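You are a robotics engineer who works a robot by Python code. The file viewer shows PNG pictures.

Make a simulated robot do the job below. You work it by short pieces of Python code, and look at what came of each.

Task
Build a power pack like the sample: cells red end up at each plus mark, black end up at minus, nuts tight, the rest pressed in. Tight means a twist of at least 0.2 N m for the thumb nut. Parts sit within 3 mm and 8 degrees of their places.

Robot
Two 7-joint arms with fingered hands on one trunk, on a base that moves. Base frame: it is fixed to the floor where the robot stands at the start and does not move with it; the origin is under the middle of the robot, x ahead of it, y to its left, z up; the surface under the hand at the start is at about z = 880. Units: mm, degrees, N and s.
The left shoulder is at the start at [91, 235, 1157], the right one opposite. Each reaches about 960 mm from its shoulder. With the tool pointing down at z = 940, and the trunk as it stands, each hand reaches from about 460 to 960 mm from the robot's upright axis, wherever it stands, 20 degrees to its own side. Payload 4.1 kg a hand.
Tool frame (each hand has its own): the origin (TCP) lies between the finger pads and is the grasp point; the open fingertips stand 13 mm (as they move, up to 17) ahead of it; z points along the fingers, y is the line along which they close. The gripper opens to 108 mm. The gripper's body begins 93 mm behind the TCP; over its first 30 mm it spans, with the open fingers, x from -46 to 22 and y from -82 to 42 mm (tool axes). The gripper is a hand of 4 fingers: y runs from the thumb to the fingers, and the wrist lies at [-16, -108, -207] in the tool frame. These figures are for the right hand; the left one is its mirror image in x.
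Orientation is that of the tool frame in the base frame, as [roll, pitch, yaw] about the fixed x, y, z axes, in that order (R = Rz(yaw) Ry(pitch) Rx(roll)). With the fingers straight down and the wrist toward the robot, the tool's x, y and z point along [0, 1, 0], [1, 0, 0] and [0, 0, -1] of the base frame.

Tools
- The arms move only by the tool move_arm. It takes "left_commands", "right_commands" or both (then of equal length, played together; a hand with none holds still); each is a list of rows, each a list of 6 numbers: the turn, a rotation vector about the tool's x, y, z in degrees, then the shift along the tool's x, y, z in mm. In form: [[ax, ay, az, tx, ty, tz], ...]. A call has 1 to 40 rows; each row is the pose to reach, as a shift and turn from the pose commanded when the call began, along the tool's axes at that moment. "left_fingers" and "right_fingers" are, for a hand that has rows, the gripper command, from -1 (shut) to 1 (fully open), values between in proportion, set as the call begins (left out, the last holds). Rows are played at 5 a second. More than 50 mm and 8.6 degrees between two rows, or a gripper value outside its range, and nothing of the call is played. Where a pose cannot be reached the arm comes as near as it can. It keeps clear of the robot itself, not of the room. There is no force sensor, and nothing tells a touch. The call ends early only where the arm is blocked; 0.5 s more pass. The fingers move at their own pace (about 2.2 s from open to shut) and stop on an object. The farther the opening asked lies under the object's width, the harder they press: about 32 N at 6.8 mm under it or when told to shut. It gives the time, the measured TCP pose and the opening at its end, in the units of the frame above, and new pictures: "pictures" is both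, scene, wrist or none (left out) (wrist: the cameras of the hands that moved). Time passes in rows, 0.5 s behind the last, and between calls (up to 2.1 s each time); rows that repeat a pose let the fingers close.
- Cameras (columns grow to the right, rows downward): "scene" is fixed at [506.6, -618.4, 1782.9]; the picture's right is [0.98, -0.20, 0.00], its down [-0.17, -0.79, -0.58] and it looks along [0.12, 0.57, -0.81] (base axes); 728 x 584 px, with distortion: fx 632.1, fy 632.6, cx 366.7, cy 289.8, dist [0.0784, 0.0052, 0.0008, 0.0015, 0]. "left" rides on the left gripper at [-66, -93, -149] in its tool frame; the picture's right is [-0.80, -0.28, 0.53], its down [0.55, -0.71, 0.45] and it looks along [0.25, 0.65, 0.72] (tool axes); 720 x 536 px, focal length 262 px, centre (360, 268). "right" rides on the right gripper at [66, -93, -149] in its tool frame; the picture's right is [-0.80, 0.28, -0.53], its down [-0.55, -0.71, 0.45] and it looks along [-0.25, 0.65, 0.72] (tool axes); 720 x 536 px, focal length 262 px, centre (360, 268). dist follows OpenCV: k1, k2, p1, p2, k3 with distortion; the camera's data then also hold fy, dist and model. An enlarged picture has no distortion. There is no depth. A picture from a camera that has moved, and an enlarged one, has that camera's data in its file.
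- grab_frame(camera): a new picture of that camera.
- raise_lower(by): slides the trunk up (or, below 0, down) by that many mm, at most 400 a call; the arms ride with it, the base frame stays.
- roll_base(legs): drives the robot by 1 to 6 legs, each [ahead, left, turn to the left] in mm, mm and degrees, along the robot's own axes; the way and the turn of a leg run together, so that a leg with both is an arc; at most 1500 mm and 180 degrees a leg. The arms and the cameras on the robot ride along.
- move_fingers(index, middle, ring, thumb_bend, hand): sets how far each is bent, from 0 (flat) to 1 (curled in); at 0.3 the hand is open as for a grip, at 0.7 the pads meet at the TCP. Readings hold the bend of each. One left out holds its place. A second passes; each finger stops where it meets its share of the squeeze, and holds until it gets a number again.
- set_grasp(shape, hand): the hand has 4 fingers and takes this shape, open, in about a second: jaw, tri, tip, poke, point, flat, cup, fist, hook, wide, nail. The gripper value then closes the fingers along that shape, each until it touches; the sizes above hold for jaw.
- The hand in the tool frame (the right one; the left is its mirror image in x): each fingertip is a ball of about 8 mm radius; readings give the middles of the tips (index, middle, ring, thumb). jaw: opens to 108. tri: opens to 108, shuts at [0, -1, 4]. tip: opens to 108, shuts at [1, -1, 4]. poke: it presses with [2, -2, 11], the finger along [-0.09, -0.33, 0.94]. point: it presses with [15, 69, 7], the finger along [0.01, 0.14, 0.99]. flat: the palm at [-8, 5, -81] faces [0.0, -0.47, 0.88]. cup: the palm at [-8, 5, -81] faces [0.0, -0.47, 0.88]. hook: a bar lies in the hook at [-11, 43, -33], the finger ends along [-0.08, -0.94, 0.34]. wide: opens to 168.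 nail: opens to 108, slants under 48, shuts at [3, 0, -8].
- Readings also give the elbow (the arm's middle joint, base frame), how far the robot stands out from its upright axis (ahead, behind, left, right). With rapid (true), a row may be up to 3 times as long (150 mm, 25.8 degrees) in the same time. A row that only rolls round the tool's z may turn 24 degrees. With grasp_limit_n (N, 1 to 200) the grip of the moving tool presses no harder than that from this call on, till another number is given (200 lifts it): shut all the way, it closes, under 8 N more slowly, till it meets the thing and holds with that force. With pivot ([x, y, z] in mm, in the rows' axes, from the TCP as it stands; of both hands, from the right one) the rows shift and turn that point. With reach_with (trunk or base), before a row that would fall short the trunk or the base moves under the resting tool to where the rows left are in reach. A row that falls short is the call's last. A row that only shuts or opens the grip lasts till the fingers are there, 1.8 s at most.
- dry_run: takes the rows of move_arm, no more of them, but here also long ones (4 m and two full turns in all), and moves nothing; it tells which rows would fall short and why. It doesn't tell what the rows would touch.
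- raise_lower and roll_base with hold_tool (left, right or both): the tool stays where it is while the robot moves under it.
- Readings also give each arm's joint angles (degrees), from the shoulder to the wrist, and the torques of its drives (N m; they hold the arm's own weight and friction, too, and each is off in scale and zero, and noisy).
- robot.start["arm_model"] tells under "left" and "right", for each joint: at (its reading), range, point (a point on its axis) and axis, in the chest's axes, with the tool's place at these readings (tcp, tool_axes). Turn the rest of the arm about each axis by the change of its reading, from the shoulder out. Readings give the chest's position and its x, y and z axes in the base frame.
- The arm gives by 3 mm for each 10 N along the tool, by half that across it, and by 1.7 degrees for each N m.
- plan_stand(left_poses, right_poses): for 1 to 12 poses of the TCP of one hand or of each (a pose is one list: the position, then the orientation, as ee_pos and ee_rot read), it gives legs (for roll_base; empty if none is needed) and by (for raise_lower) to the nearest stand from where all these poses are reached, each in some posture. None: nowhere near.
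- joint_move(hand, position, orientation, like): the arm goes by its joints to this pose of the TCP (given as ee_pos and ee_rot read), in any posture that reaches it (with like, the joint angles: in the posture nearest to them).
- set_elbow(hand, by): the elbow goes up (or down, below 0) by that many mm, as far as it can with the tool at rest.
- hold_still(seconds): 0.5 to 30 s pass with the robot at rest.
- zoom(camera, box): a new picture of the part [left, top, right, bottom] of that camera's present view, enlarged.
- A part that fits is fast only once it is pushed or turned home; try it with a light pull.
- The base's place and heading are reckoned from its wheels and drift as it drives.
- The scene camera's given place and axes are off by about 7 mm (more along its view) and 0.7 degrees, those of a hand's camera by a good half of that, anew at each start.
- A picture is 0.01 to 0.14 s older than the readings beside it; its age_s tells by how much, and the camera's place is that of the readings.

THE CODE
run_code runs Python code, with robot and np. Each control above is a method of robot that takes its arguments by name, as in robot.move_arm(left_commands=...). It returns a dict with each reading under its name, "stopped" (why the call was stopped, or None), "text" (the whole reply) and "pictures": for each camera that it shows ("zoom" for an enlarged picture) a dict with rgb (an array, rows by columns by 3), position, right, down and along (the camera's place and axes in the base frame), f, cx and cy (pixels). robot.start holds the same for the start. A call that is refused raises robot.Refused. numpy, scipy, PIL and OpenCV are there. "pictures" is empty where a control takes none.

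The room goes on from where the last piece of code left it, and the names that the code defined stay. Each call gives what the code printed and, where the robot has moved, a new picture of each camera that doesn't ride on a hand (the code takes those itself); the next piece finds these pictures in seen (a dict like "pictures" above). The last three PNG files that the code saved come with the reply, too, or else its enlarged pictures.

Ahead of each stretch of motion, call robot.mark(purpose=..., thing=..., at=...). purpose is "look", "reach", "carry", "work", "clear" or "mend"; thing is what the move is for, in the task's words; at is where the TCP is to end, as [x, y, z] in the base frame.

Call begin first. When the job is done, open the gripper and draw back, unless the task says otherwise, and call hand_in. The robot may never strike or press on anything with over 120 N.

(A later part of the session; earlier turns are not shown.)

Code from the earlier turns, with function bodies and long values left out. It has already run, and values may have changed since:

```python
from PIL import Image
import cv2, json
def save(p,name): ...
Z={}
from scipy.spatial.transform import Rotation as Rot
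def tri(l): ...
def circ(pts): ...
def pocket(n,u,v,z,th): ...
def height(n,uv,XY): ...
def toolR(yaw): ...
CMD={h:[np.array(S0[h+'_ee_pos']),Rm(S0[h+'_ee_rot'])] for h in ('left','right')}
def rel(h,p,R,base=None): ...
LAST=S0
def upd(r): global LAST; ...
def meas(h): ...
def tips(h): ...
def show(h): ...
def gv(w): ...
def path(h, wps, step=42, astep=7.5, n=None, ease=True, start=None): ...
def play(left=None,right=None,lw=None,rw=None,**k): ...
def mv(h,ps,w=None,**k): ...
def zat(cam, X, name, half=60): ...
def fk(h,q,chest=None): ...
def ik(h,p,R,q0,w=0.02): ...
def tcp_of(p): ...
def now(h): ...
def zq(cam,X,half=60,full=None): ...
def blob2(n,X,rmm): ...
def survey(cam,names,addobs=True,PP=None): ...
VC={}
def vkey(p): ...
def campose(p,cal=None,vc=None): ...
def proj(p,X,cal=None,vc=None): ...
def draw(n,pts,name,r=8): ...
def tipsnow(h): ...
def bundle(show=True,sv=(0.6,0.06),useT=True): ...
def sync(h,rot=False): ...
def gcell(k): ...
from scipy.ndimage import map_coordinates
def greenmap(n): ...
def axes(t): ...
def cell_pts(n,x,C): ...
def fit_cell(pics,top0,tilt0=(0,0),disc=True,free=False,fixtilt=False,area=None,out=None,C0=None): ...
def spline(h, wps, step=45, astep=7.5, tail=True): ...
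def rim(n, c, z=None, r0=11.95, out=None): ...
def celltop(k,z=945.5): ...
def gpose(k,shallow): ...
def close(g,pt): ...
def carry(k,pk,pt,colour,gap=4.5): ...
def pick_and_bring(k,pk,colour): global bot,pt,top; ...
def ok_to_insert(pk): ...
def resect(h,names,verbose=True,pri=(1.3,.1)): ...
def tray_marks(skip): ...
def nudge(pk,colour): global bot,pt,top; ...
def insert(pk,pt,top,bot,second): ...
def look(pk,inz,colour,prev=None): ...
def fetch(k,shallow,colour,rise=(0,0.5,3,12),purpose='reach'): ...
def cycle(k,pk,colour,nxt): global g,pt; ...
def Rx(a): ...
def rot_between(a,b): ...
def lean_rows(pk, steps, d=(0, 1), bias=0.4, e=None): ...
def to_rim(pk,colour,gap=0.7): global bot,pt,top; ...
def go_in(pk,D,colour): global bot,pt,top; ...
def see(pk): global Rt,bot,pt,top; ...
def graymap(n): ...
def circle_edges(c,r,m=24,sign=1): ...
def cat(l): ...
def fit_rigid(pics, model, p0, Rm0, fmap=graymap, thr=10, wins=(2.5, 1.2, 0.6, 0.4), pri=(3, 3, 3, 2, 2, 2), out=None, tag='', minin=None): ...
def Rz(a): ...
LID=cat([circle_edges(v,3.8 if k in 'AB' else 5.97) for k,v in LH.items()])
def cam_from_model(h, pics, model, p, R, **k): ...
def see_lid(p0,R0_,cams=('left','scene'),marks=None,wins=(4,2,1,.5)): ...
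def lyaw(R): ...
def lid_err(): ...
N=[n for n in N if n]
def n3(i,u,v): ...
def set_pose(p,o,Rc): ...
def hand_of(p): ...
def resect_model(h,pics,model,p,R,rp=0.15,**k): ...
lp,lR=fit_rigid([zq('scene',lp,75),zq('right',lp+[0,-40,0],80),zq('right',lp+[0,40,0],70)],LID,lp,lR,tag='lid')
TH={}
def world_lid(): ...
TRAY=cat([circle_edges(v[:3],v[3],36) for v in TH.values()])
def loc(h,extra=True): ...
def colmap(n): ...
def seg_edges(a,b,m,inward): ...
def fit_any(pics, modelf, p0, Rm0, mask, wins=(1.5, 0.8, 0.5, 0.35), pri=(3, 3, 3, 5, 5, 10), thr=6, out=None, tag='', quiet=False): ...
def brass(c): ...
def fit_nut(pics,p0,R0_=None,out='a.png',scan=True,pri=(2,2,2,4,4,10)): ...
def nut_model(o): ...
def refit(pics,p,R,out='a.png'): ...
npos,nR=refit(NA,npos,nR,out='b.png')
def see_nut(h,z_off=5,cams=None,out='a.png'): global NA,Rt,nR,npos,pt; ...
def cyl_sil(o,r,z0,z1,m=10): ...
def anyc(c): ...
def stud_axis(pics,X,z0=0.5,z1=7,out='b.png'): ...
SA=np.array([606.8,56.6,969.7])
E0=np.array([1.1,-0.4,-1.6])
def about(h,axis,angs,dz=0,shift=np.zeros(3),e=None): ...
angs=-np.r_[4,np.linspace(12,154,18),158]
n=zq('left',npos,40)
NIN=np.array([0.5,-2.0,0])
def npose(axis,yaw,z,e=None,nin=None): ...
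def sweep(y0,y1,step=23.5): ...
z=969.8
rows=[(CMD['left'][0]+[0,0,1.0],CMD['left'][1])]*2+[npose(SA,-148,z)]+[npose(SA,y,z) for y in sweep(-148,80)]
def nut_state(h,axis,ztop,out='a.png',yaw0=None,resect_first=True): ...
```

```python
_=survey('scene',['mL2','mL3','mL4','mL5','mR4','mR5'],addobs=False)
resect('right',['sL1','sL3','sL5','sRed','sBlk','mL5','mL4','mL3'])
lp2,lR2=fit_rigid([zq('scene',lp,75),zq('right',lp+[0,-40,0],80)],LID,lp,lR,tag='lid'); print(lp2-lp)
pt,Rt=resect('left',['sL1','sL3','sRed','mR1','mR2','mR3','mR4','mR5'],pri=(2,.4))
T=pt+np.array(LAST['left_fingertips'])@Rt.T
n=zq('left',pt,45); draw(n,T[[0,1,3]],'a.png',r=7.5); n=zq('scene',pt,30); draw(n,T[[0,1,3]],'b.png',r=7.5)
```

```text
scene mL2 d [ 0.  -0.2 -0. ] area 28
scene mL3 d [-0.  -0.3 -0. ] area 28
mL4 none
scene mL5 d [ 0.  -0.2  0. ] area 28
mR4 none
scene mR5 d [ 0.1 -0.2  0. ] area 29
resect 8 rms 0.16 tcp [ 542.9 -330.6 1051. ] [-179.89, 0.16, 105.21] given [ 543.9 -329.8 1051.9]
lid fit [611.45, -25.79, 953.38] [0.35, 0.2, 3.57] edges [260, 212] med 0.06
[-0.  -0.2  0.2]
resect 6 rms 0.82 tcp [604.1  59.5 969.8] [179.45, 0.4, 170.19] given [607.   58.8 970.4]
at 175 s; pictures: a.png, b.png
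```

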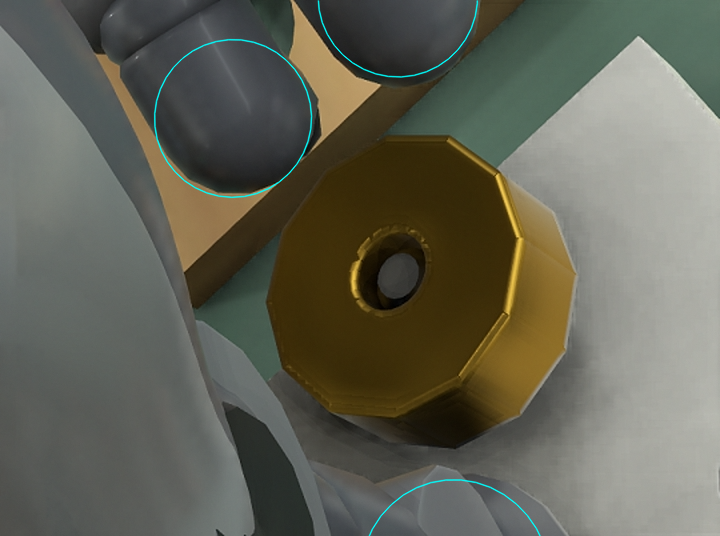

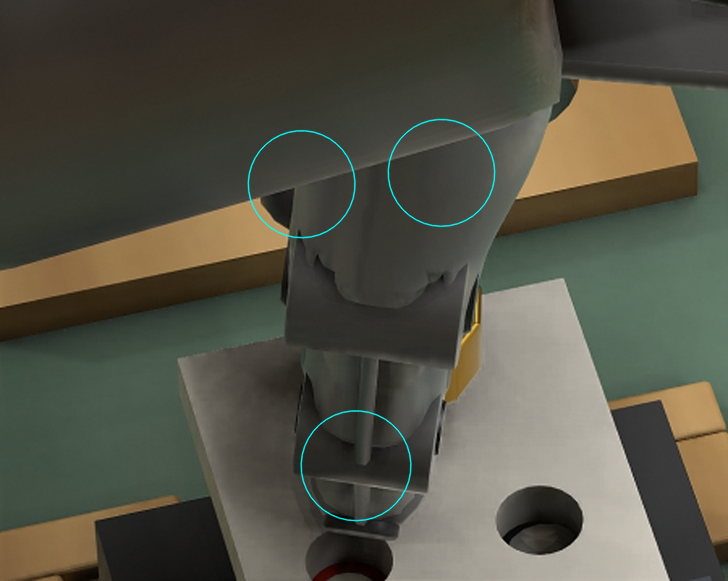

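```python
lp=lp+[0,-0.2,0.05]; SA=SA+[0,-0.2,0]
ET={'left':{80:(-2.4,0.8),45:(-0.6,0.2),5:(1.1,-0.4),-75:(1.1,-0.6),-160:(-0.4,-2.8)}}
def eof(h,y):
    ks=sorted(ET[h]); return np.array([np.interp(y,ks,[ET[h][k][i] for k in ks]) for i in (0,1)]+[-1.6])
def hp(h,axis,y,z): return npose(axis,y,z,eof(h,y),NIN*[1 if h=='left' else -1,1,1])
def stroke(h,axis,y0,y1,z,force=14,nclose=4,step=23.5):
    ys=sweep(y0,y1,step); rows=[hp(h,axis,y0,z)]*nclose+[hp(h,axis,y,z-abs(y-y0)/360-0.5*min(1,abs(y-y0)/40)) for y in ys]
    robot.mark(purpose='work',thing='thumb nut',at=rows[-1][0].tolist())
    r=mv(h,rows,w=0,grasp_limit_n=force); print(LAST[h+'_joint angles'],LAST[h+'_elbow'],LAST[h+'_joint torques'])
def swing_back(h,axis,y1,y0,z,w=33):
    rows=[hp(h,axis,y1,z)]*2+[hp(h,axis,y,z) for y in sweep(y1,y0)]
    robot.mark(purpose='reach',thing='thumb nut',at=rows[-1][0].tolist())
    mv(h,rows,w=w)
print(robot.dry_run(left_commands=[rel('left',*hp('left',SA,y,969.5)) for y in sweep(80,-160)])['text'].split('\n')[0])
```

```text
left hand would fall short: row 9, 10, 11, 12 (row 9: joint 5, 7 at its end (1 is at the shoulder); short by 1.0 mm and 121.0 degrees; another posture of the arm reaches the last pose; with reach_with the robot looks for a place from which the rows are in reach)
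at 175 s; pictures: scene
```

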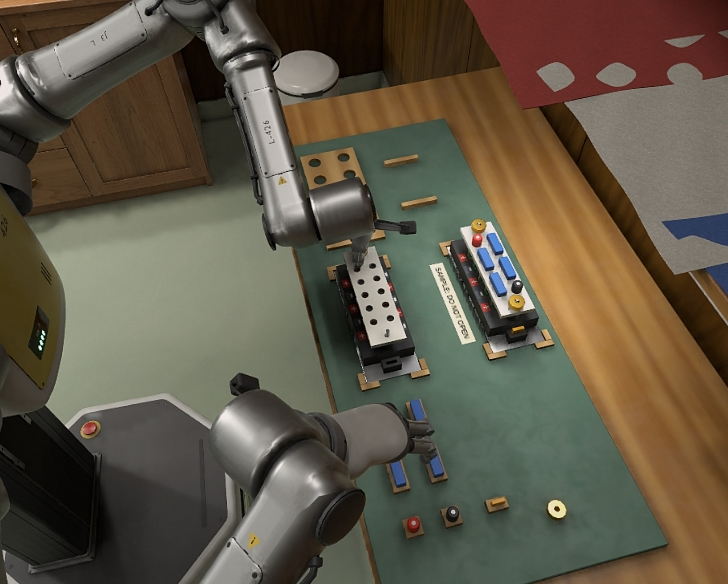

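```python
def rows_of(h,ps):
    out=[]; prev=np.zeros(3)
    for q in ps:
        r=np.array(rel(h,*q)); v=r[:3]; a=np.linalg.norm(v)
        if a>1e-6:
            alt=v/a*(a-360)
            if np.linalg.norm(alt-prev)<np.linalg.norm(v-prev): v=alt
        prev=v; out.append([float(x) for x in np.r_[v,r[3:]]])
    return out
def play(left=None,right=None,lw=None,rw=None,check=True,**k):
    a={}; n=max(len(left or []),len(right or []))
    for h,ps in (('left',left),('right',right)):
        if ps: a[h+'_commands']=rows_of(h,list(ps)+[ps[-1]]*(n-len(ps)))
    if check:
        t=robot.dry_run(**a)['text']
        assert t.startswith('every row is in reach'),t
    for h,w in (('left',lw),('right',rw)):
        if w is not None and h+'_commands' in a: a[h+'_fingers']=gv(w)
    r=upd(robot.move_arm(**a,**k))
    for h,ps in (('left',left),('right',right)):
        if ps: CMD[h]=[np.array(ps[-1][0],float),ps[-1][1]]; show(h)
    for kk in r:
        if 'short' in kk or 'block' in kk: print(kk,r[kk])
    return r
stroke('left',SA,80,-160,969.8)
save(Z[zq('left',SA,40)],'a.png')
```

```text
left t 179.4 pos [607.3  60.5 969.9] err [ 2.2  1.5 -0.3] rot [179.9, -0.6, -69.8] rerr [-0.6, -0.11, 0.2] w 14.1 tips [[-10.1, 11.3, 3.5], [9.2, 14.7, 3.7], [27.7, -4.2, -71.1], [0.3, -18.1, 3.1]]
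[92.7, 36.8, -75.6, 75.9, 134.6, -97.4, -99.5] [462.1, 320.2, 1209.1] [19.17, 3.53, 9.64, 0.85, 1.4, 0.93, -0.05]
at 179 s; pictures: scene, a.png
```

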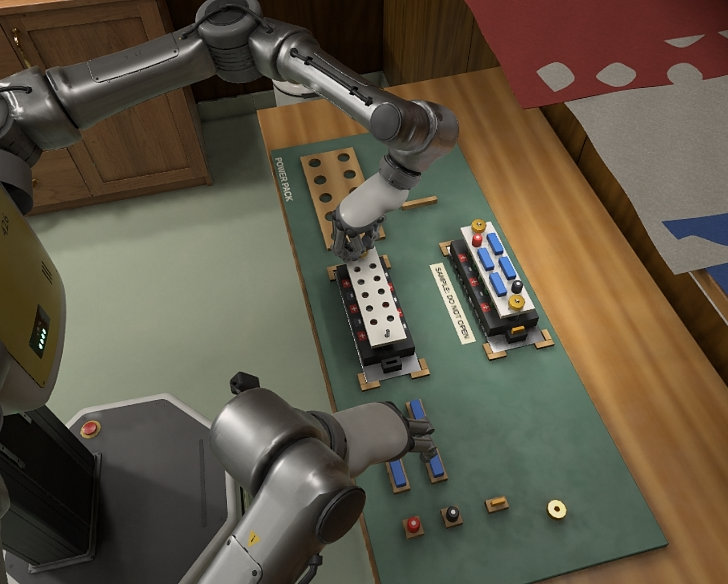

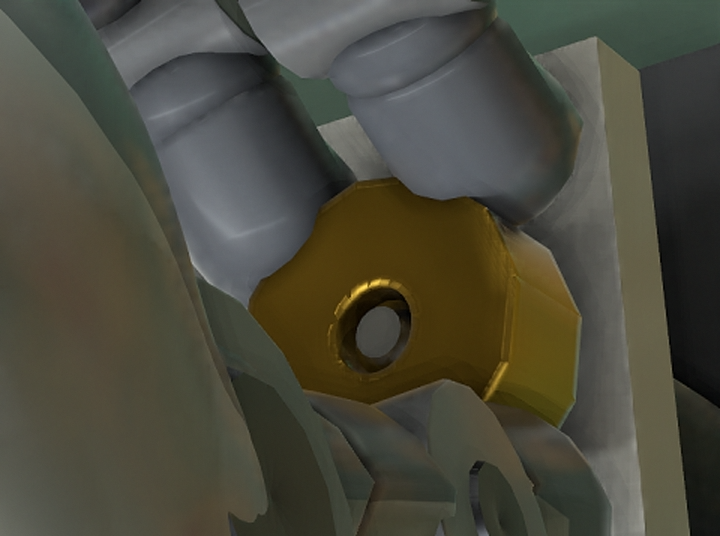

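```python
def nut_in_tool(h,guess=(0.5,-2,-1),out='a.png'):
    p=robot.grab_frame(camera=h)['pictures'][h]; p['cam']=h; VC[vkey(p)]=np.zeros(6); pt,Rt=hand_of(p); X=pt+Rt@np.array(guess,float); n=zq(h,X-[0,0,3],36)
    best=max((fit_any([n],nut_model,X+Rt@np.array([dx,dy,0.]),lR@Rz(a),brass,quiet=True,wins=(2,1,.5),pri=(3,3,3,.5,.5,10)) for a in (0,10,20) for dx in (-1.5,1.5) for dy in (-1.5,1.5)),key=lambda t:t[2])
    p,R,s=fit_any([n],nut_model,best[0],best[1],brass,wins=(.5,.35),pri=(3,3,3,.5,.5,10),quiet=True,out=out)
    print('nut in tool',Rt.T@(p-pt),'score',round(s)); return Rt.T@(p-pt)
nut_in_tool('left')
pt,Rt=resect_model('left',[zq('left',(TH['R5'][:3]+TH['L5'][:3])/2,90),zq('left',(TH['R4'][:3]+TH['L4'][:3])/2,100),zq('left',lp+[0,10,0],60)],cat([world_lid(),TRAY]),np.zeros(3),np.eye(3),rp=.4,thr=6,out='b.png')
print(Rt.T@(np.r_[SA[:2],970.7]-pt))
st=nut_state('left',SA,970.7,resect_first=False,out='c.png')
```

```text
nut in tool [ 2.5 -0.4  2. ] score 36
 fit [615.03, 60.78, 972.13] [-0.43, -0.29, -0.01] edges [80, 112, 79] med 0.048
left tcp [604.4  57.1 969.6] [179.78, -0.19, -69.86] given [609.7  59.  970.8] arm [-0.8 -1.8 -0.7]
[ 1.5 -2.  -1.1]
nut top [606.64, 56.18, 969.92] phase 8.7 stud tip above nut -0.75
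at 179 s; pictures: a.png, b.png, c.png
```

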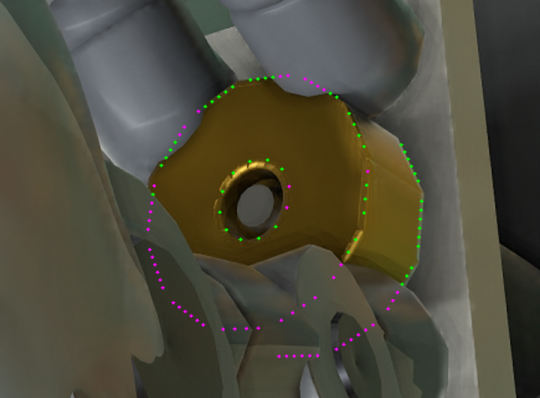

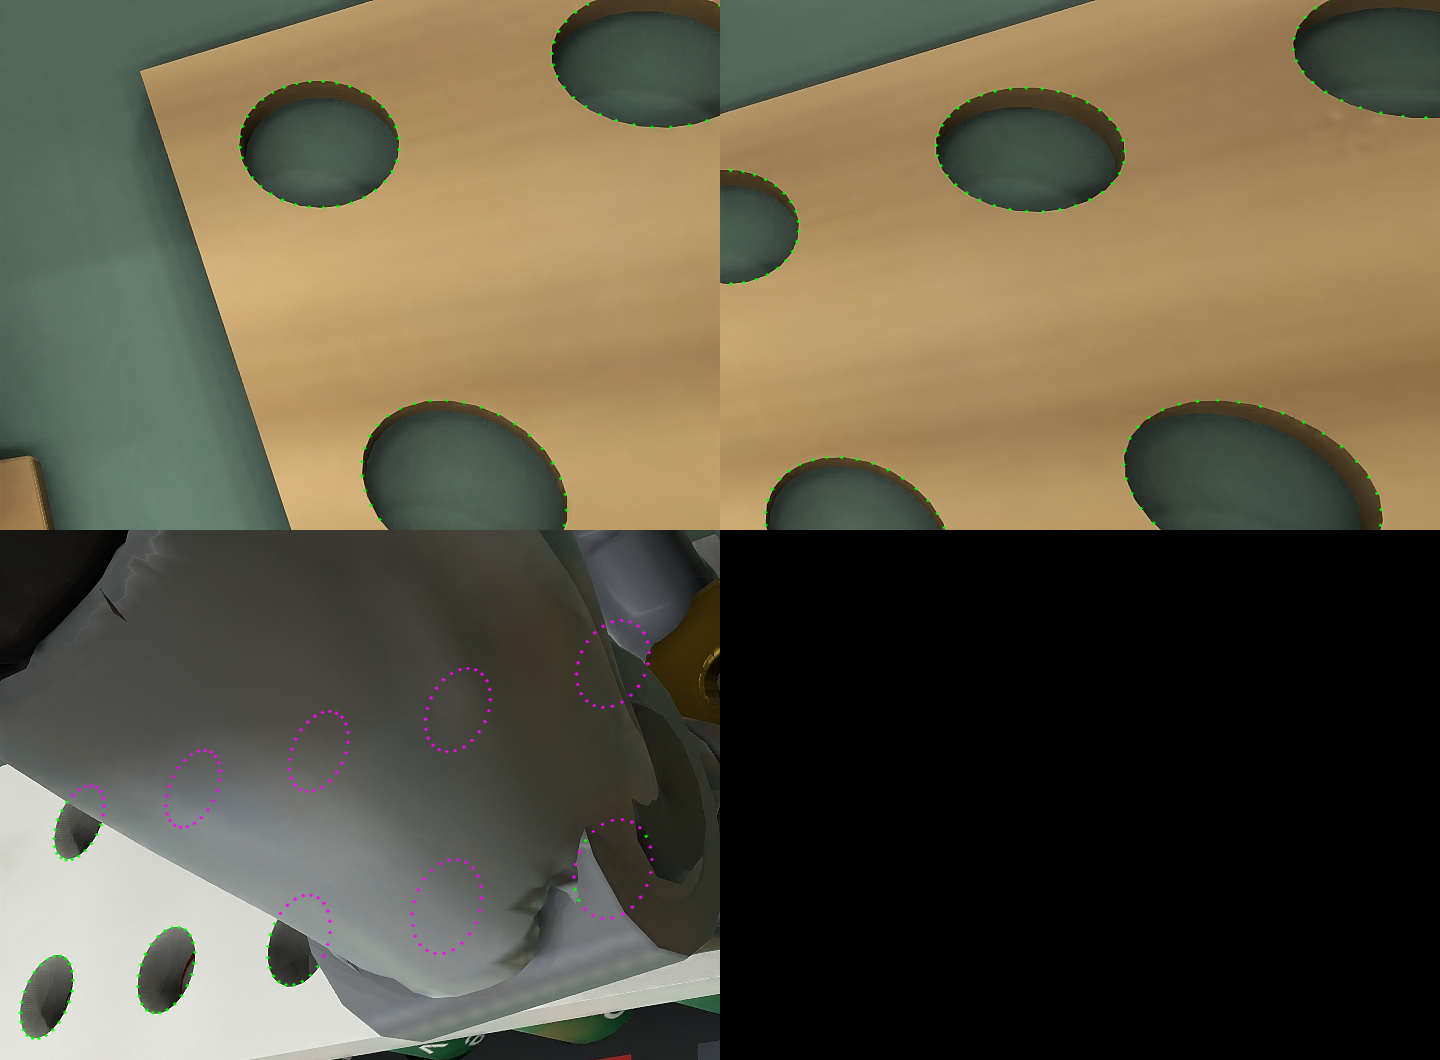

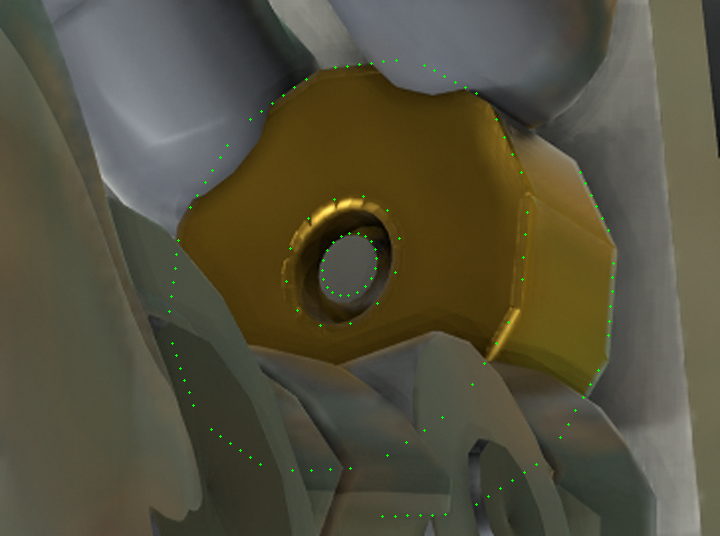

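```python
swing_back('left',SA,-160,80,968.4); st=nut_state('left',SA,970.4,out='a.png')
assert -1.1<st[2]<-0.3
stroke('left',SA,80,-160,968.3)
swing_back('left',SA,-160,80,967.7); st=nut_state('left',SA,969.7,out='b.png')
assert -0.5<st[2]<0.5
stroke('left',SA,80,-160,967.6)
swing_back('left',SA,-160,80,967.1); st=nut_state('left',SA,969.0,out='c.png')
```

```text
left t 184.1 pos [611.3  57.8 970.5] err [1.3 0.3 0.5] rot [-179.8, 0.3, 170.2] rerr [-0.25, -0.26, 0.2] w 34.6 tips [[-10.3, 24.2, 3.9], [9.5, 23.5, 4.1], [27.7, -7.9, -60.5], [1.8, -25.2, 3.2]]
 fit [613.76, 55.31, 971.54] [-0.6, -0.0, -0.16] edges [95, 60] med 0.047
left tcp [608.   57.2 968.6] [179.67, 0.08, 170.32] given [610.9  56.2 970. ] arm [-2.  -0.3 -1.4]
nut top [606.86, 55.92, 971.21] phase 7.9 stud tip above nut -0.7
left t 188.9 pos [607.4  60.4 969.2] err [2.3 1.4 0.5] rot [179.9, -0.6, -70.0] rerr [-0.6, -0.11, -0.0] w 18.6 tips [[-9.2, 12.2, 3.4], [10.8, 16.4, 2.9], [26.6, -5.0, -71.8], [0.4, -17.8, 3.0]]
[92.4, 36.8, -75.2, 76.2, 134.3, -97.6, -99.3] [459.3, 320.5, 1206.8] [18.67, 2.87, 9.22, 1.52, 1.68, 0.58, 0.01]
left t 193.4 pos [610.1  57.5 970. ] err [0.1 0.  0.7] rot [179.8, 0.3, 170.0] rerr [0.14, -0.33, 0.0] w 33.4 tips [[-8.0, 23.7, 3.8], [9.4, 24.5, 3.7], [26.3, -7.6, -59.4], [2.3, -25.0, 3.1]]
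 fit [614.72, 54.26, 970.56] [-0.65, -0.01, -0.12] edges [94, 61] med 0.046
left tcp [607.9  58.3 968.5] [179.27, 0.13, 170.16] given [611.3  56.3 969.5] arm [-2.2  0.8 -0.8]
nut top [606.36, 56.45, 969.85] phase 18.5 stud tip above nut -0.2
left t 198.2 pos [607.8  59.  968.1] err [2.7 0.  0.1] rot [179.7, -0.5, -69.9] rerr [-0.57, 0.11, 0.1] w 16.6 tips [[-9.1, 11.7, 3.8], [10.5, 13.6, 4.4], [27.6, -3.4, -70.5], [1.5, -18.4, 2.1]]
[92.3, 36.5, -75.2, 75.6, 134.3, -97.7, -99.5] [462.3, 317.6, 1209.3] [17.82, 5.32, 8.28, 0.17, 0.78, 0.26, 0.0]
left t 202.9 pos [612.5  56.8 969.2] err [ 2.5 -0.7  0.5] rot [-179.9, 0.3, 170.1] rerr [-0.15, -0.28, 0.1] w 35.3 tips [[-9.5, 23.9, 4.6], [9.0, 23.5, 4.7], [27.1, -7.6, -59.4], [2.8, -24.9, 2.7]]
 fit [614.49, 55.11, 967.86] [-0.64, -0.01, -0.29] edges [96, 60] med 0.048
left tcp [608.4  57.9 967.7] [179.56, 0.2, 170.13] given [611.4  56.5 967.8] arm [-1.7  0.4 -1. ]
nut top [606.4, 56.36, 969.43] phase 25.4 stud tip above nut 0.4
at 203 s; pictures: scene, a.png, b.png, c.png
```

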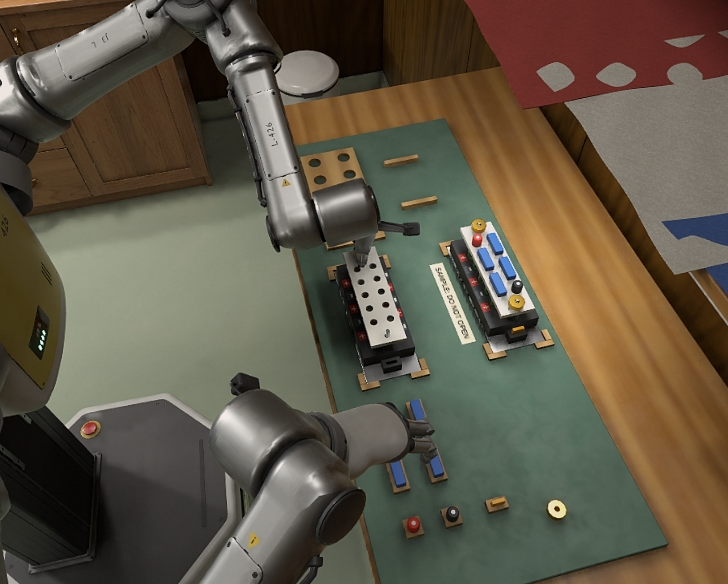

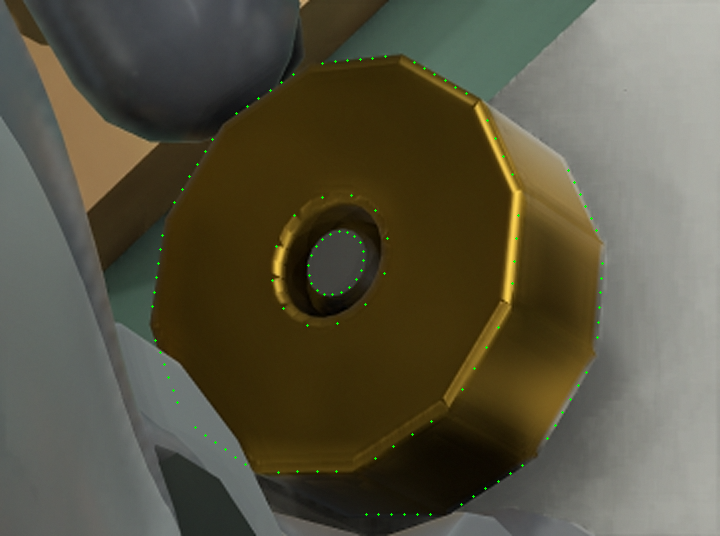

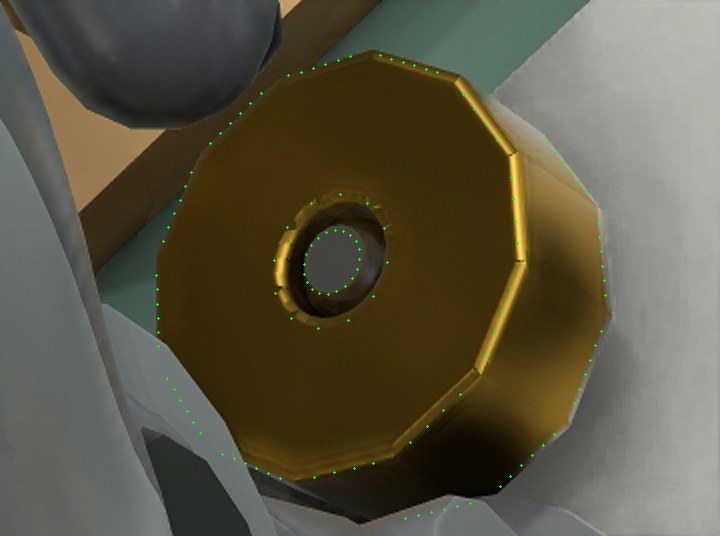

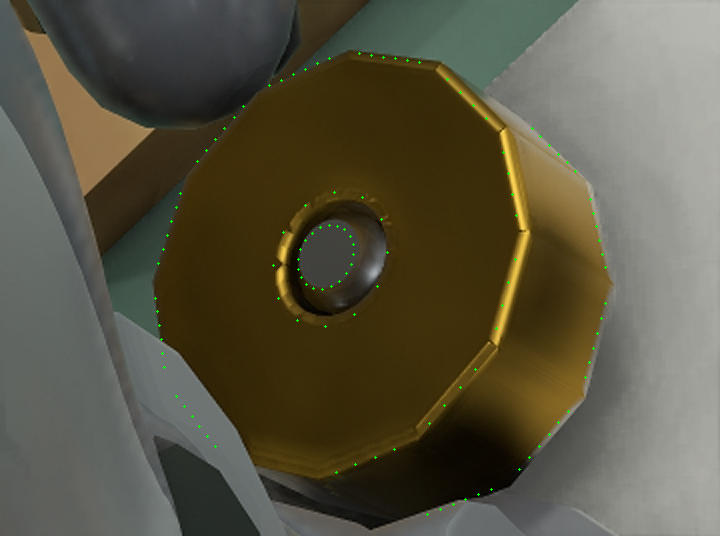

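```python
stroke('left',SA,80,-160,967.2)
swing_back('left',SA,-160,80,966.8); st=nut_state('left',SA,968.7,out='a.png')
def tip_on(n,p,R):
    cm=colmap(n); sc=[]; th=np.linspace(0,2*np.pi,40,endpoint=False); ring=np.c_[np.cos(th),np.sin(th),0*th]
    def samp(c,r): q=proj(Z[n],c+r*ring); return np.stack([map_coordinates(cm[...,k],[q[:,1],q[:,0]],order=1) for k in range(3)],-1)
    ds=np.arange(-3,3.5,.05)
    for d in ds:
        c=p+R[:,2]*d; a,b,m=samp(c,1.65),samp(c,2.05),samp(c,0.6); sc.append(np.mean(np.minimum(np.linalg.norm(a-b,axis=1),60))-np.mean(np.linalg.norm(a-m.mean(0),axis=1)))
    return round(float(ds[int(np.argmax(sc))]),2)
p_,R_=refit(N[2:5],np.array([827.4,-96.2,967.1]),Rz(3.5),out=None); print('sample tip',[tip_on(n,p_,R_) for n in N[2:5]])
```

```text
left t 207.7 pos [606.1  58.6 968.3] err [ 1.  -0.4  0.7] rot [179.7, -0.3, -69.8] rerr [-0.38, 0.18, 0.2] w 16.2 tips [[-10.2, 11.2, 4.1], [9.7, 12.5, 3.8], [27.2, -5.3, -71.0], [1.1, -19.1, 2.8]]
[92.8, 36.5, -76.0, 75.6, 134.9, -97.3, -99.6] [463.3, 320.7, 1207.9] [18.29, 4.89, 8.89, 0.31, 1.02, 0.37, 0.02]
left t 212.5 pos [610.9  56.1 968.7] err [ 0.9 -1.4  0.3] rot [-180.0, 0.2, 170.1] rerr [-0.03, -0.2, 0.1] w 34.0 tips [[-8.7, 24.5, 4.0], [9.6, 23.8, 3.9], [27.5, -8.3, -60.9], [2.2, -25.0, 3.8]]
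 fit [615.17, 53.93, 969.31] [-0.48, -0.0, -0.2] edges [95, 61] med 0.046
left tcp [607.6  57.  966.5] [179.65, 0.07, 170.21] given [611.4  55.5 967.9] arm [-2.4 -0.4 -1.9]
nut top [606.68, 55.86, 969.55] phase 6.4 stud tip above nut 0.95
nut fit [827.33, -96.2, 967.17] [0.34, 0.61, 3.4] edges [98, 97, 87] med 0.049 score 214
sample tip [1.55, 1.8, 1.75]
at 213 s; pictures: scene, a.png
```

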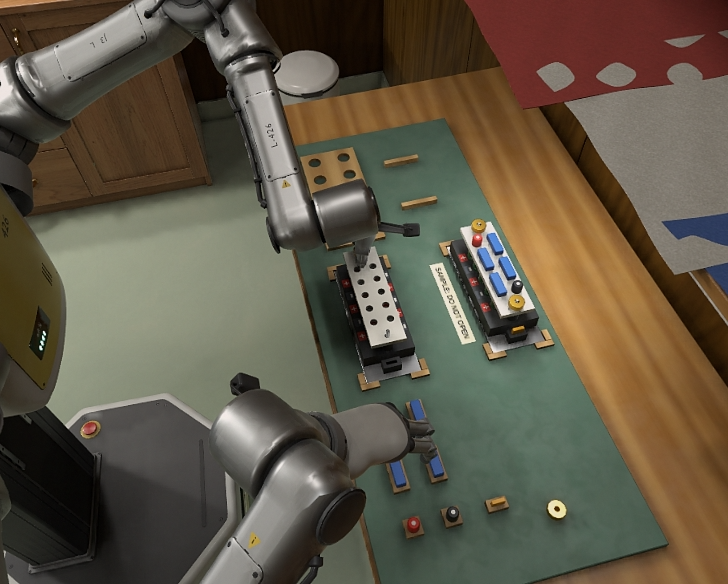

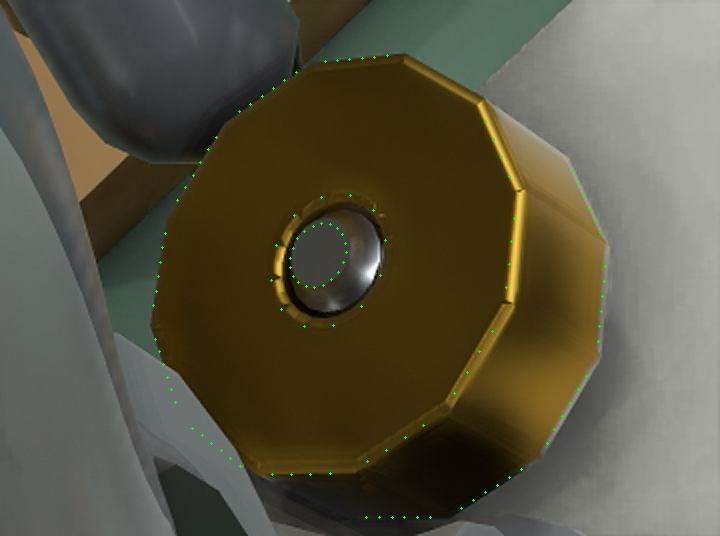

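```python
stroke('left',SA,80,-160,967.0,force=16)
save(Z[zq('left',SA,40)],'b.png')
swing_back('left',SA,-160,55,966.8); st=nut_state('left',SA,968.3,out='a.png'); print(LAST['left_joint torques'])
```

```text
left t 217.4 pos [608.2  57.9 967.8] err [ 3.1 -1.1  0.4] rot [-179.8, -0.7, -70.0] rerr [-0.59, -0.43, 0.0] w 16.2 tips [[-8.8, 12.7, 3.4], [8.9, 14.5, 4.0], [27.1, -3.9, -71.7], [0.5, -18.0, 3.0]]
[92.5, 36.7, -75.5, 76.0, 134.3, -97.2, -99.5] [464.6, 319.0, 1208.0] [17.71, 6.76, 7.97, 0.57, 0.91, -0.16, 0.04]
left t 220.9 pos [611.1  57.2 969. ] err [ 1.6 -0.2  0.6] rot [-179.9, 0.1, 145.2] rerr [-0.14, -0.02, 0.2] w 32.1 tips [[-10.1, 24.3, 4.2], [9.1, 24.9, 4.0], [26.2, -7.6, -60.2], [2.7, -25.8, 2.9]]
 fit [613.92, 54.8, 967.95] [-0.02, 0.01, -0.24] edges [123, 54] med 0.051
left tcp [608.9  58.  966.9] [-179.96, 0.05, 145.33] given [611.4  56.4 967.4] arm [-0.6  0.6 -1.5]
nut top [606.51, 56.37, 968.33] phase 20.6 stud tip above nut 1.4
[15.42, 8.16, 7.3, -3.65, -0.77, -0.67, 0.05]
at 221 s; pictures: scene, b.png, a.png
```

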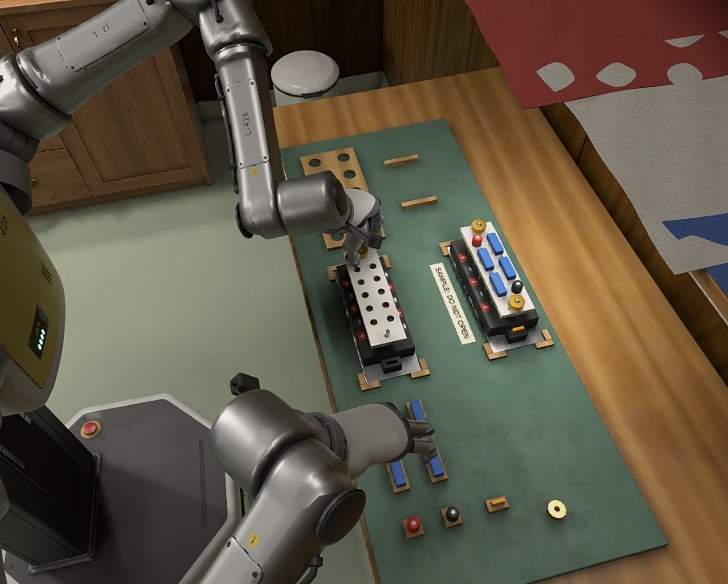

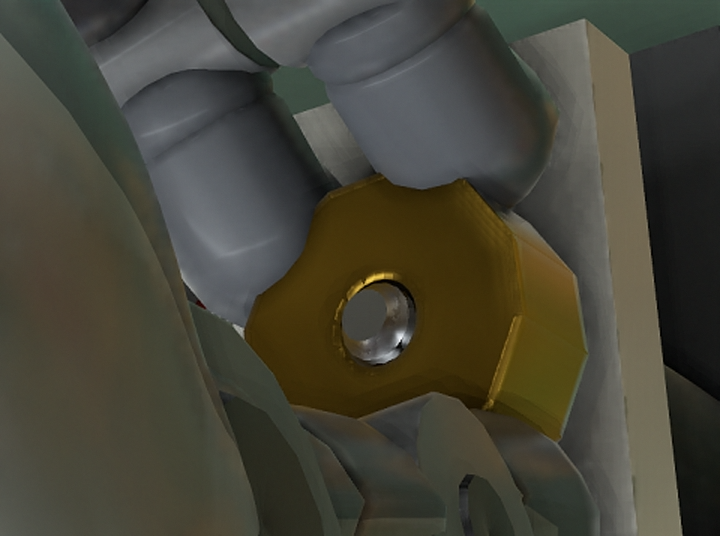

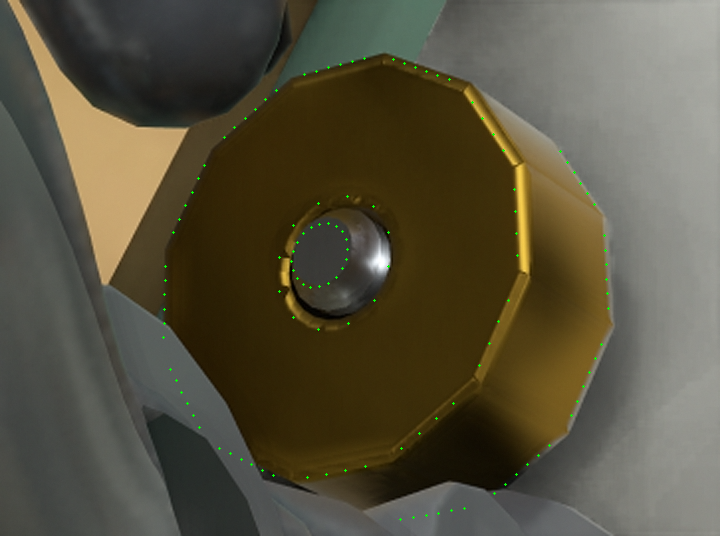

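```python
def turn_on(h,axis,y0,y1,z,step=15,**k):
    rows=[hp(h,axis,y,z) for y in sweep(y0,y1,step)]
    robot.mark(purpose='work',thing='thumb nut',at=rows[-1][0].tolist())
    mv(h,rows,**k); print(LAST[h+'_joint torques'])
rows=[hp('left',SA,55,966.6)]*5+[hp('left',SA,y,966.5) for y in sweep(55,-20,18)]
robot.mark(purpose='work',thing='thumb nut',at=rows[-1][0].tolist())
mv('left',rows,w=0,grasp_limit_n=200); print(LAST['left_joint torques'])
st=nut_state('left',SA,968.1,out='a.png'); save(Z[zq('scene',SA,25)],'b.png')
```

```text
left t 224.4 pos [604.8  53.3 967.4] err [-2.6 -2.4 -0.7] rot [180.0, -0.1, 70.1] rerr [0.09, -0.03, 0.1] w 11.6 tips [[-9.6, 6.4, 2.0], [7.0, 16.9, 3.4], [26.4, -4.5, -70.4], [0.5, -15.0, 2.5]]
[15.25, 9.8, 7.64, -7.68, -1.34, -1.46, -0.03]
 fit [606.38, 56.26, 968.01] [-0.04, 0.02, -0.06] edges [137, 157] med 0.036
left tcp [606.1  52.2 965.7] [179.99, -0.19, 69.93] given [606.3  54.3 966.8] arm [-1.3 -3.5 -2.4]
nut top [605.44, 56.46, 969.19] phase 20.2 stud tip above nut -2.45
at 224 s; pictures: scene, a.png, b.png
```

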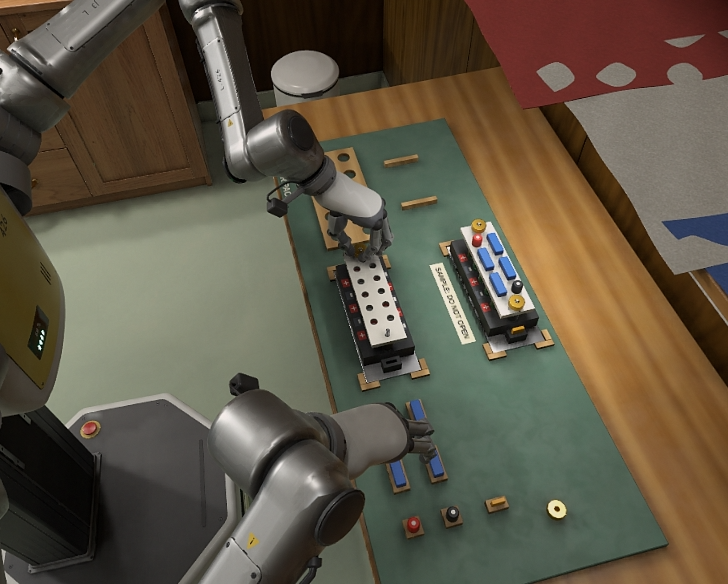

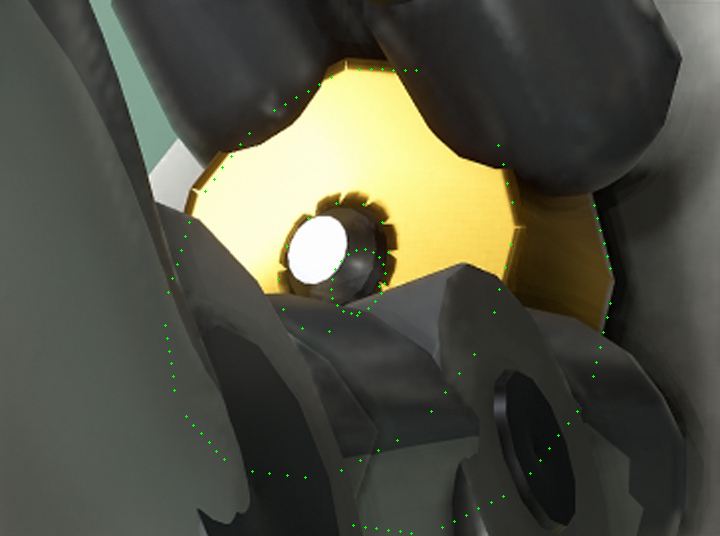

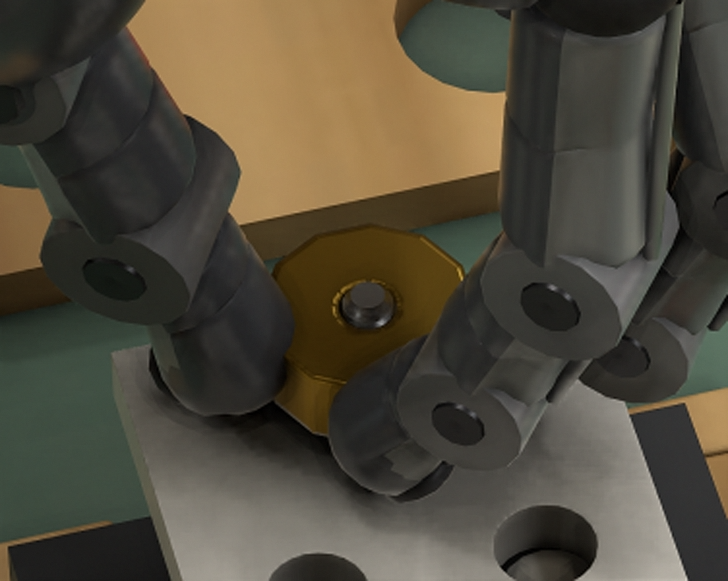

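```python
_=survey('scene',['mL1','mL2','mL3','mL4','mL5','mR5'],addobs=False)
resect('right',['sL1','sL3','sL5','sRed','sBlk','mL5','mL4','mL3'])
pics=[zq('scene',SA,16),zq('right',SA-[0,0,6],26),zq('left',SA-[0,0,4],30)]
best=max((fit_any(pics,nut_model,np.r_[SA[:2],968.0],lR@Rz(a),brass,quiet=True,wins=(1.2,.7,.4),pri=(.7,.7,1,.3,.3,10)) for a in range(0,30,5)),key=lambda t:t[2])
p_,R_,_=fit_any(pics,nut_model,best[0],best[1],brass,wins=(.5,.35),pri=(.7,.7,1,.3,.3,10),out='a.png'); print([tip_on(n,p_,R_) for n in pics])
```

```text
scene mL1 d [-0.3  0.7 -0. ] area 28
scene mL2 d [-0.2  0.6  0. ] area 29
scene mL3 d [-0.2  0.6 -0. ] area 28
scene mL4 d [-0.1  0.6  0. ] area 29
scene mL5 d [-0.   0.6  0. ] area 28
scene mR5 d [-0.   0.5 -0. ] area 29
resect 8 rms 0.38 tcp [ 542.8 -331.2 1050.7] [179.94, 0.11, 105.33] given [ 543.6 -330.1 1052.4]
 fit [606.77, 57.44, 967.26] [2.29, 1.54, 18.82] edges [48, 45, 26] med 0.091 score 80
[2.55, 2.2, -2.75]
at 224 s; pictures: a.png
```

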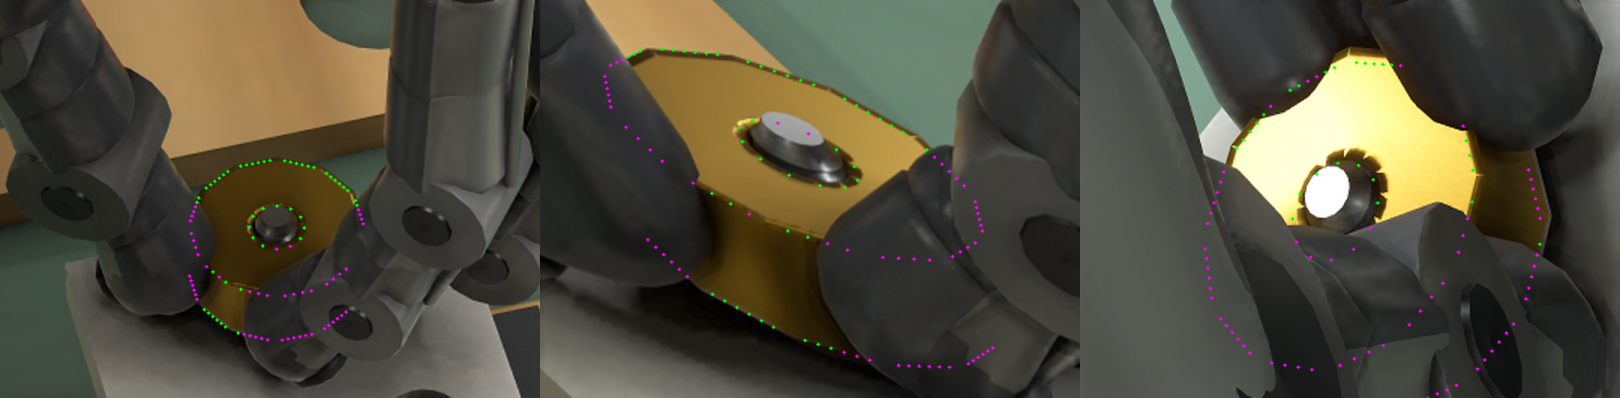

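```python
tau_grip=np.array(LAST['left_joint torques']); q_grip=np.array(LAST['left_joint angles'])
swing_back('left',SA,-20,25,966.8); print(LAST['left_joint torques'],LAST['left_joint angles'])
def relocate_lid():
    global lp,lR
    o=lp.copy(); lp,lR=fit_rigid([zq('scene',lp,75)],LID,lp,lR,tag='lid',pri=(2,2,.02,.02,.02,1)); return lp-o
d=relocate_lid(); dm=survey('scene',['mL1','mL5'],addobs=False)
def nut_full(h,axis,ztop=967.8,out='a.png'):
    pt,Rt=loc(h); pics=[zq('scene',np.r_[axis[:2],ztop],16),zq(h,np.r_[axis[:2],ztop-3],30)]
    best=max((fit_any(pics,nut_model,np.r_[axis[:2],ztop],lR@Rz(a),brass,quiet=True,wins=(1.2,.7,.4),pri=(.7,.7,1,.2,.2,10)) for a in range(0,30,6)),key=lambda t:t[2])
    p_,R_,_=fit_any(pics,nut_model,best[0],best[1],brass,wins=(.5,.35),pri=(.7,.7,1,.2,.2,10),out=out,quiet=True)
    print('nut',p_.round(2).tolist(),'phase',round(Rot.from_matrix(R_).as_euler('xyz',degrees=True)[2]%30,1),'tip',[tip_on(n,p_,R_) for n in pics],'above lid',round(float((p_-lp)@lR[:,2]),2),'in tool',Rt.T@(p_-pt)); return p_,R_,pt,Rt
p_,R_,pt,Rt=nut_full('left',SA+[-0.2,0.7,0])
```

```text
left t 227.6 pos [608.5  57.4 968.9] err [-0.1  0.5  0.5] rot [179.9, -0.2, 115.1] rerr [0.22, -0.01, 0.1] w 31.8 tips [[-9.7, 24.6, 4.0], [10.2, 24.3, 4.7], [26.2, -8.2, -59.8], [1.8, -24.4, 2.7]]
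[15.19, 6.43, 7.5, -3.29, -0.81, -0.51, 0.04] [110.6, 43.5, -105.5, 122.7, 68.9, -79.5, 130.1]
lid fit [611.73, -25.26, 953.24] [0.39, 0.16, 3.58] edges [263] med 0.004
scene mL1 d [-0.   0.5 -0. ] area 28
scene mL5 d [0.  0.5 0. ] area 28
 fit [609.91, 55.88, 969.59] [-0.2, -0.06, -0.15] edges [134, 101] med 0.069
left tcp [608.1  56.6 967.4] [179.97, -0.39, 115.16] given [609.   56.3 968.5] arm [-0.4 -0.3 -1. ]
nut [606.44, 57.14, 968.2] phase 19.6 tip [1.8, 1.85] above lid 14.38 in tool [ 1.2 -1.3 -0.8]
at 228 s; pictures: scene, a.png
```

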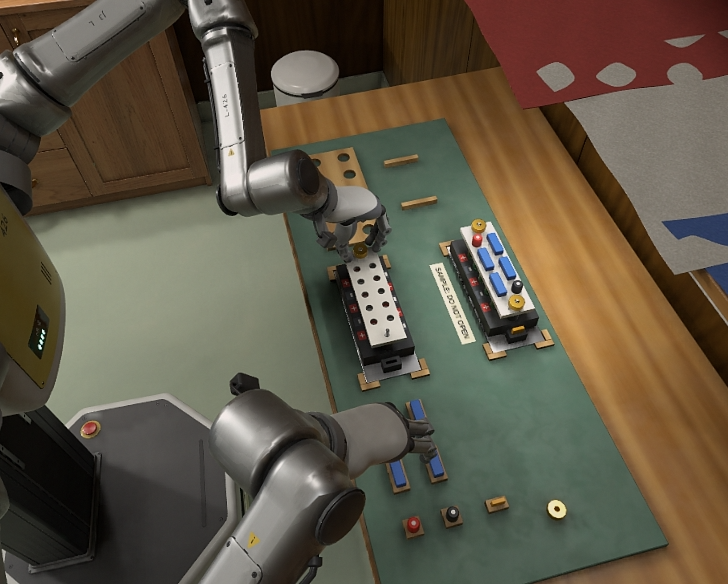

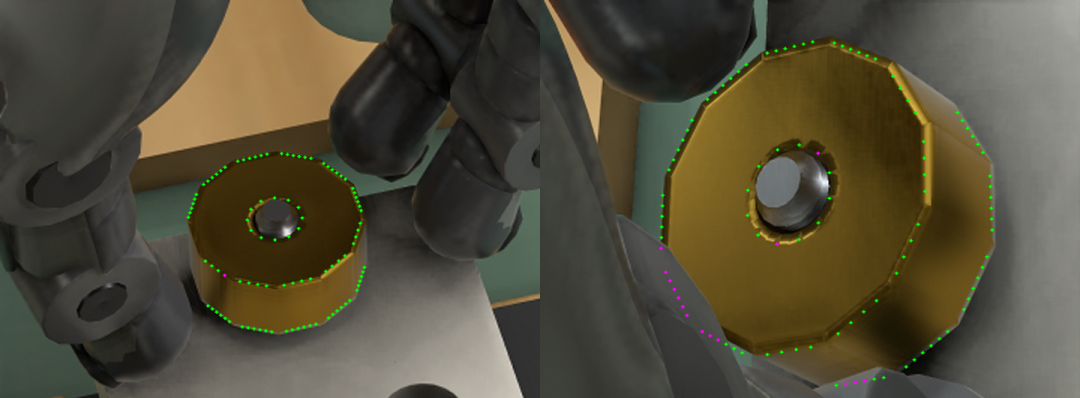

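```python
SA=np.r_[p_[:2],SA[2]]; ET['left'].update({25:(-0.3,-0.3),5:(0.6,-0.4)}); tau0=np.array(LAST['left_joint torques'])
rows=[hp('left',SA,25,966.2)]*5+[hp('left',SA,y,966.2) for y in sweep(25,-5,10)]
robot.mark(purpose='work',thing='thumb nut',at=rows[-1][0].tolist())
mv('left',rows,w=0,grasp_limit_n=24); print(LAST['left_joint torques'],LAST['left_joint angles'])
p_,R_,pt,Rt=nut_full('left',SA,968.1)
```

```text
left t 229.9 pos [608.7  56.5 968.1] err [ 1.  -0.4  0.3] rot [179.9, -0.4, 85.0] rerr [0.39, -0.13, -0.0] w 13.7 tips [[-10.5, 12.0, 4.0], [7.7, 15.5, 5.1], [27.0, -5.7, -70.0], [0.4, -16.7, 2.0]]
[14.03, 5.18, 8.53, -0.72, -0.7, 0.29, 0.1] [107.8, 51.8, -107.1, 126.5, 55.5, -62.3, 105.3]
 fit [607.15, 58.51, 972.23] [-0.07, -0.04, -0.04] edges [144, 145] med 0.06
left tcp [609.   55.8 966.6] [-179.97, -0.49, 84.98] given [608.1  57.2 969.4] arm [ 1.2 -1.1 -1.2]
nut [606.54, 56.92, 967.98] phase 18.5 tip [2.3, 2.25] above lid 14.17 in tool [ 0.9 -2.5 -1.4]
at 230 s; pictures: scene, a.png
```

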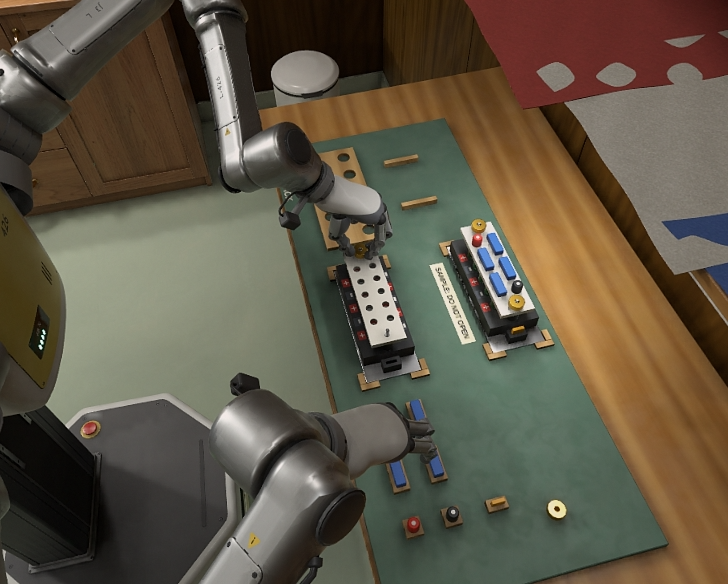

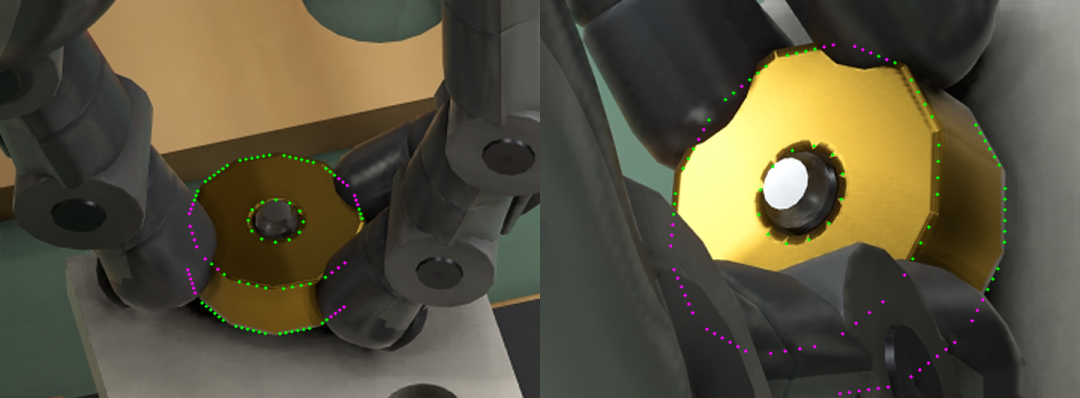

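```python
turn_on('left',SA,-5,-25,966.2,step=10)
p_,R_,pt,Rt=nut_full('left',SA,968.0)
```

```text
left t 231.0 pos [608.3  56.3 968. ] err [ 1.  -0.   0.2] rot [180.0, -0.2, 65.3] rerr [0.18, -0.08, 0.3] w 13.8 tips [[-10.2, 10.6, 4.0], [8.0, 14.5, 4.0], [28.0, -5.2, -70.5], [0.0, -17.5, 2.1]]
[15.06, 4.36, 8.85, -2.42, -0.76, 0.53, 0.13]
 fit [609.31, 55.03, 968.86] [0.03, -0.09, -0.14] edges [137, 160] med 0.037
left tcp [608.7  54.8 966.7] [-179.81, -0.27, 65.3] given [609.   54.9 967.8] arm [ 1.5 -1.5 -1.1]
nut [606.88, 57.14, 967.81] phase 27.8 tip [2.05, 1.9] above lid 14.0 in tool [ 1.4 -2.7 -1.1]
at 231 s; pictures: scene, a.png
```

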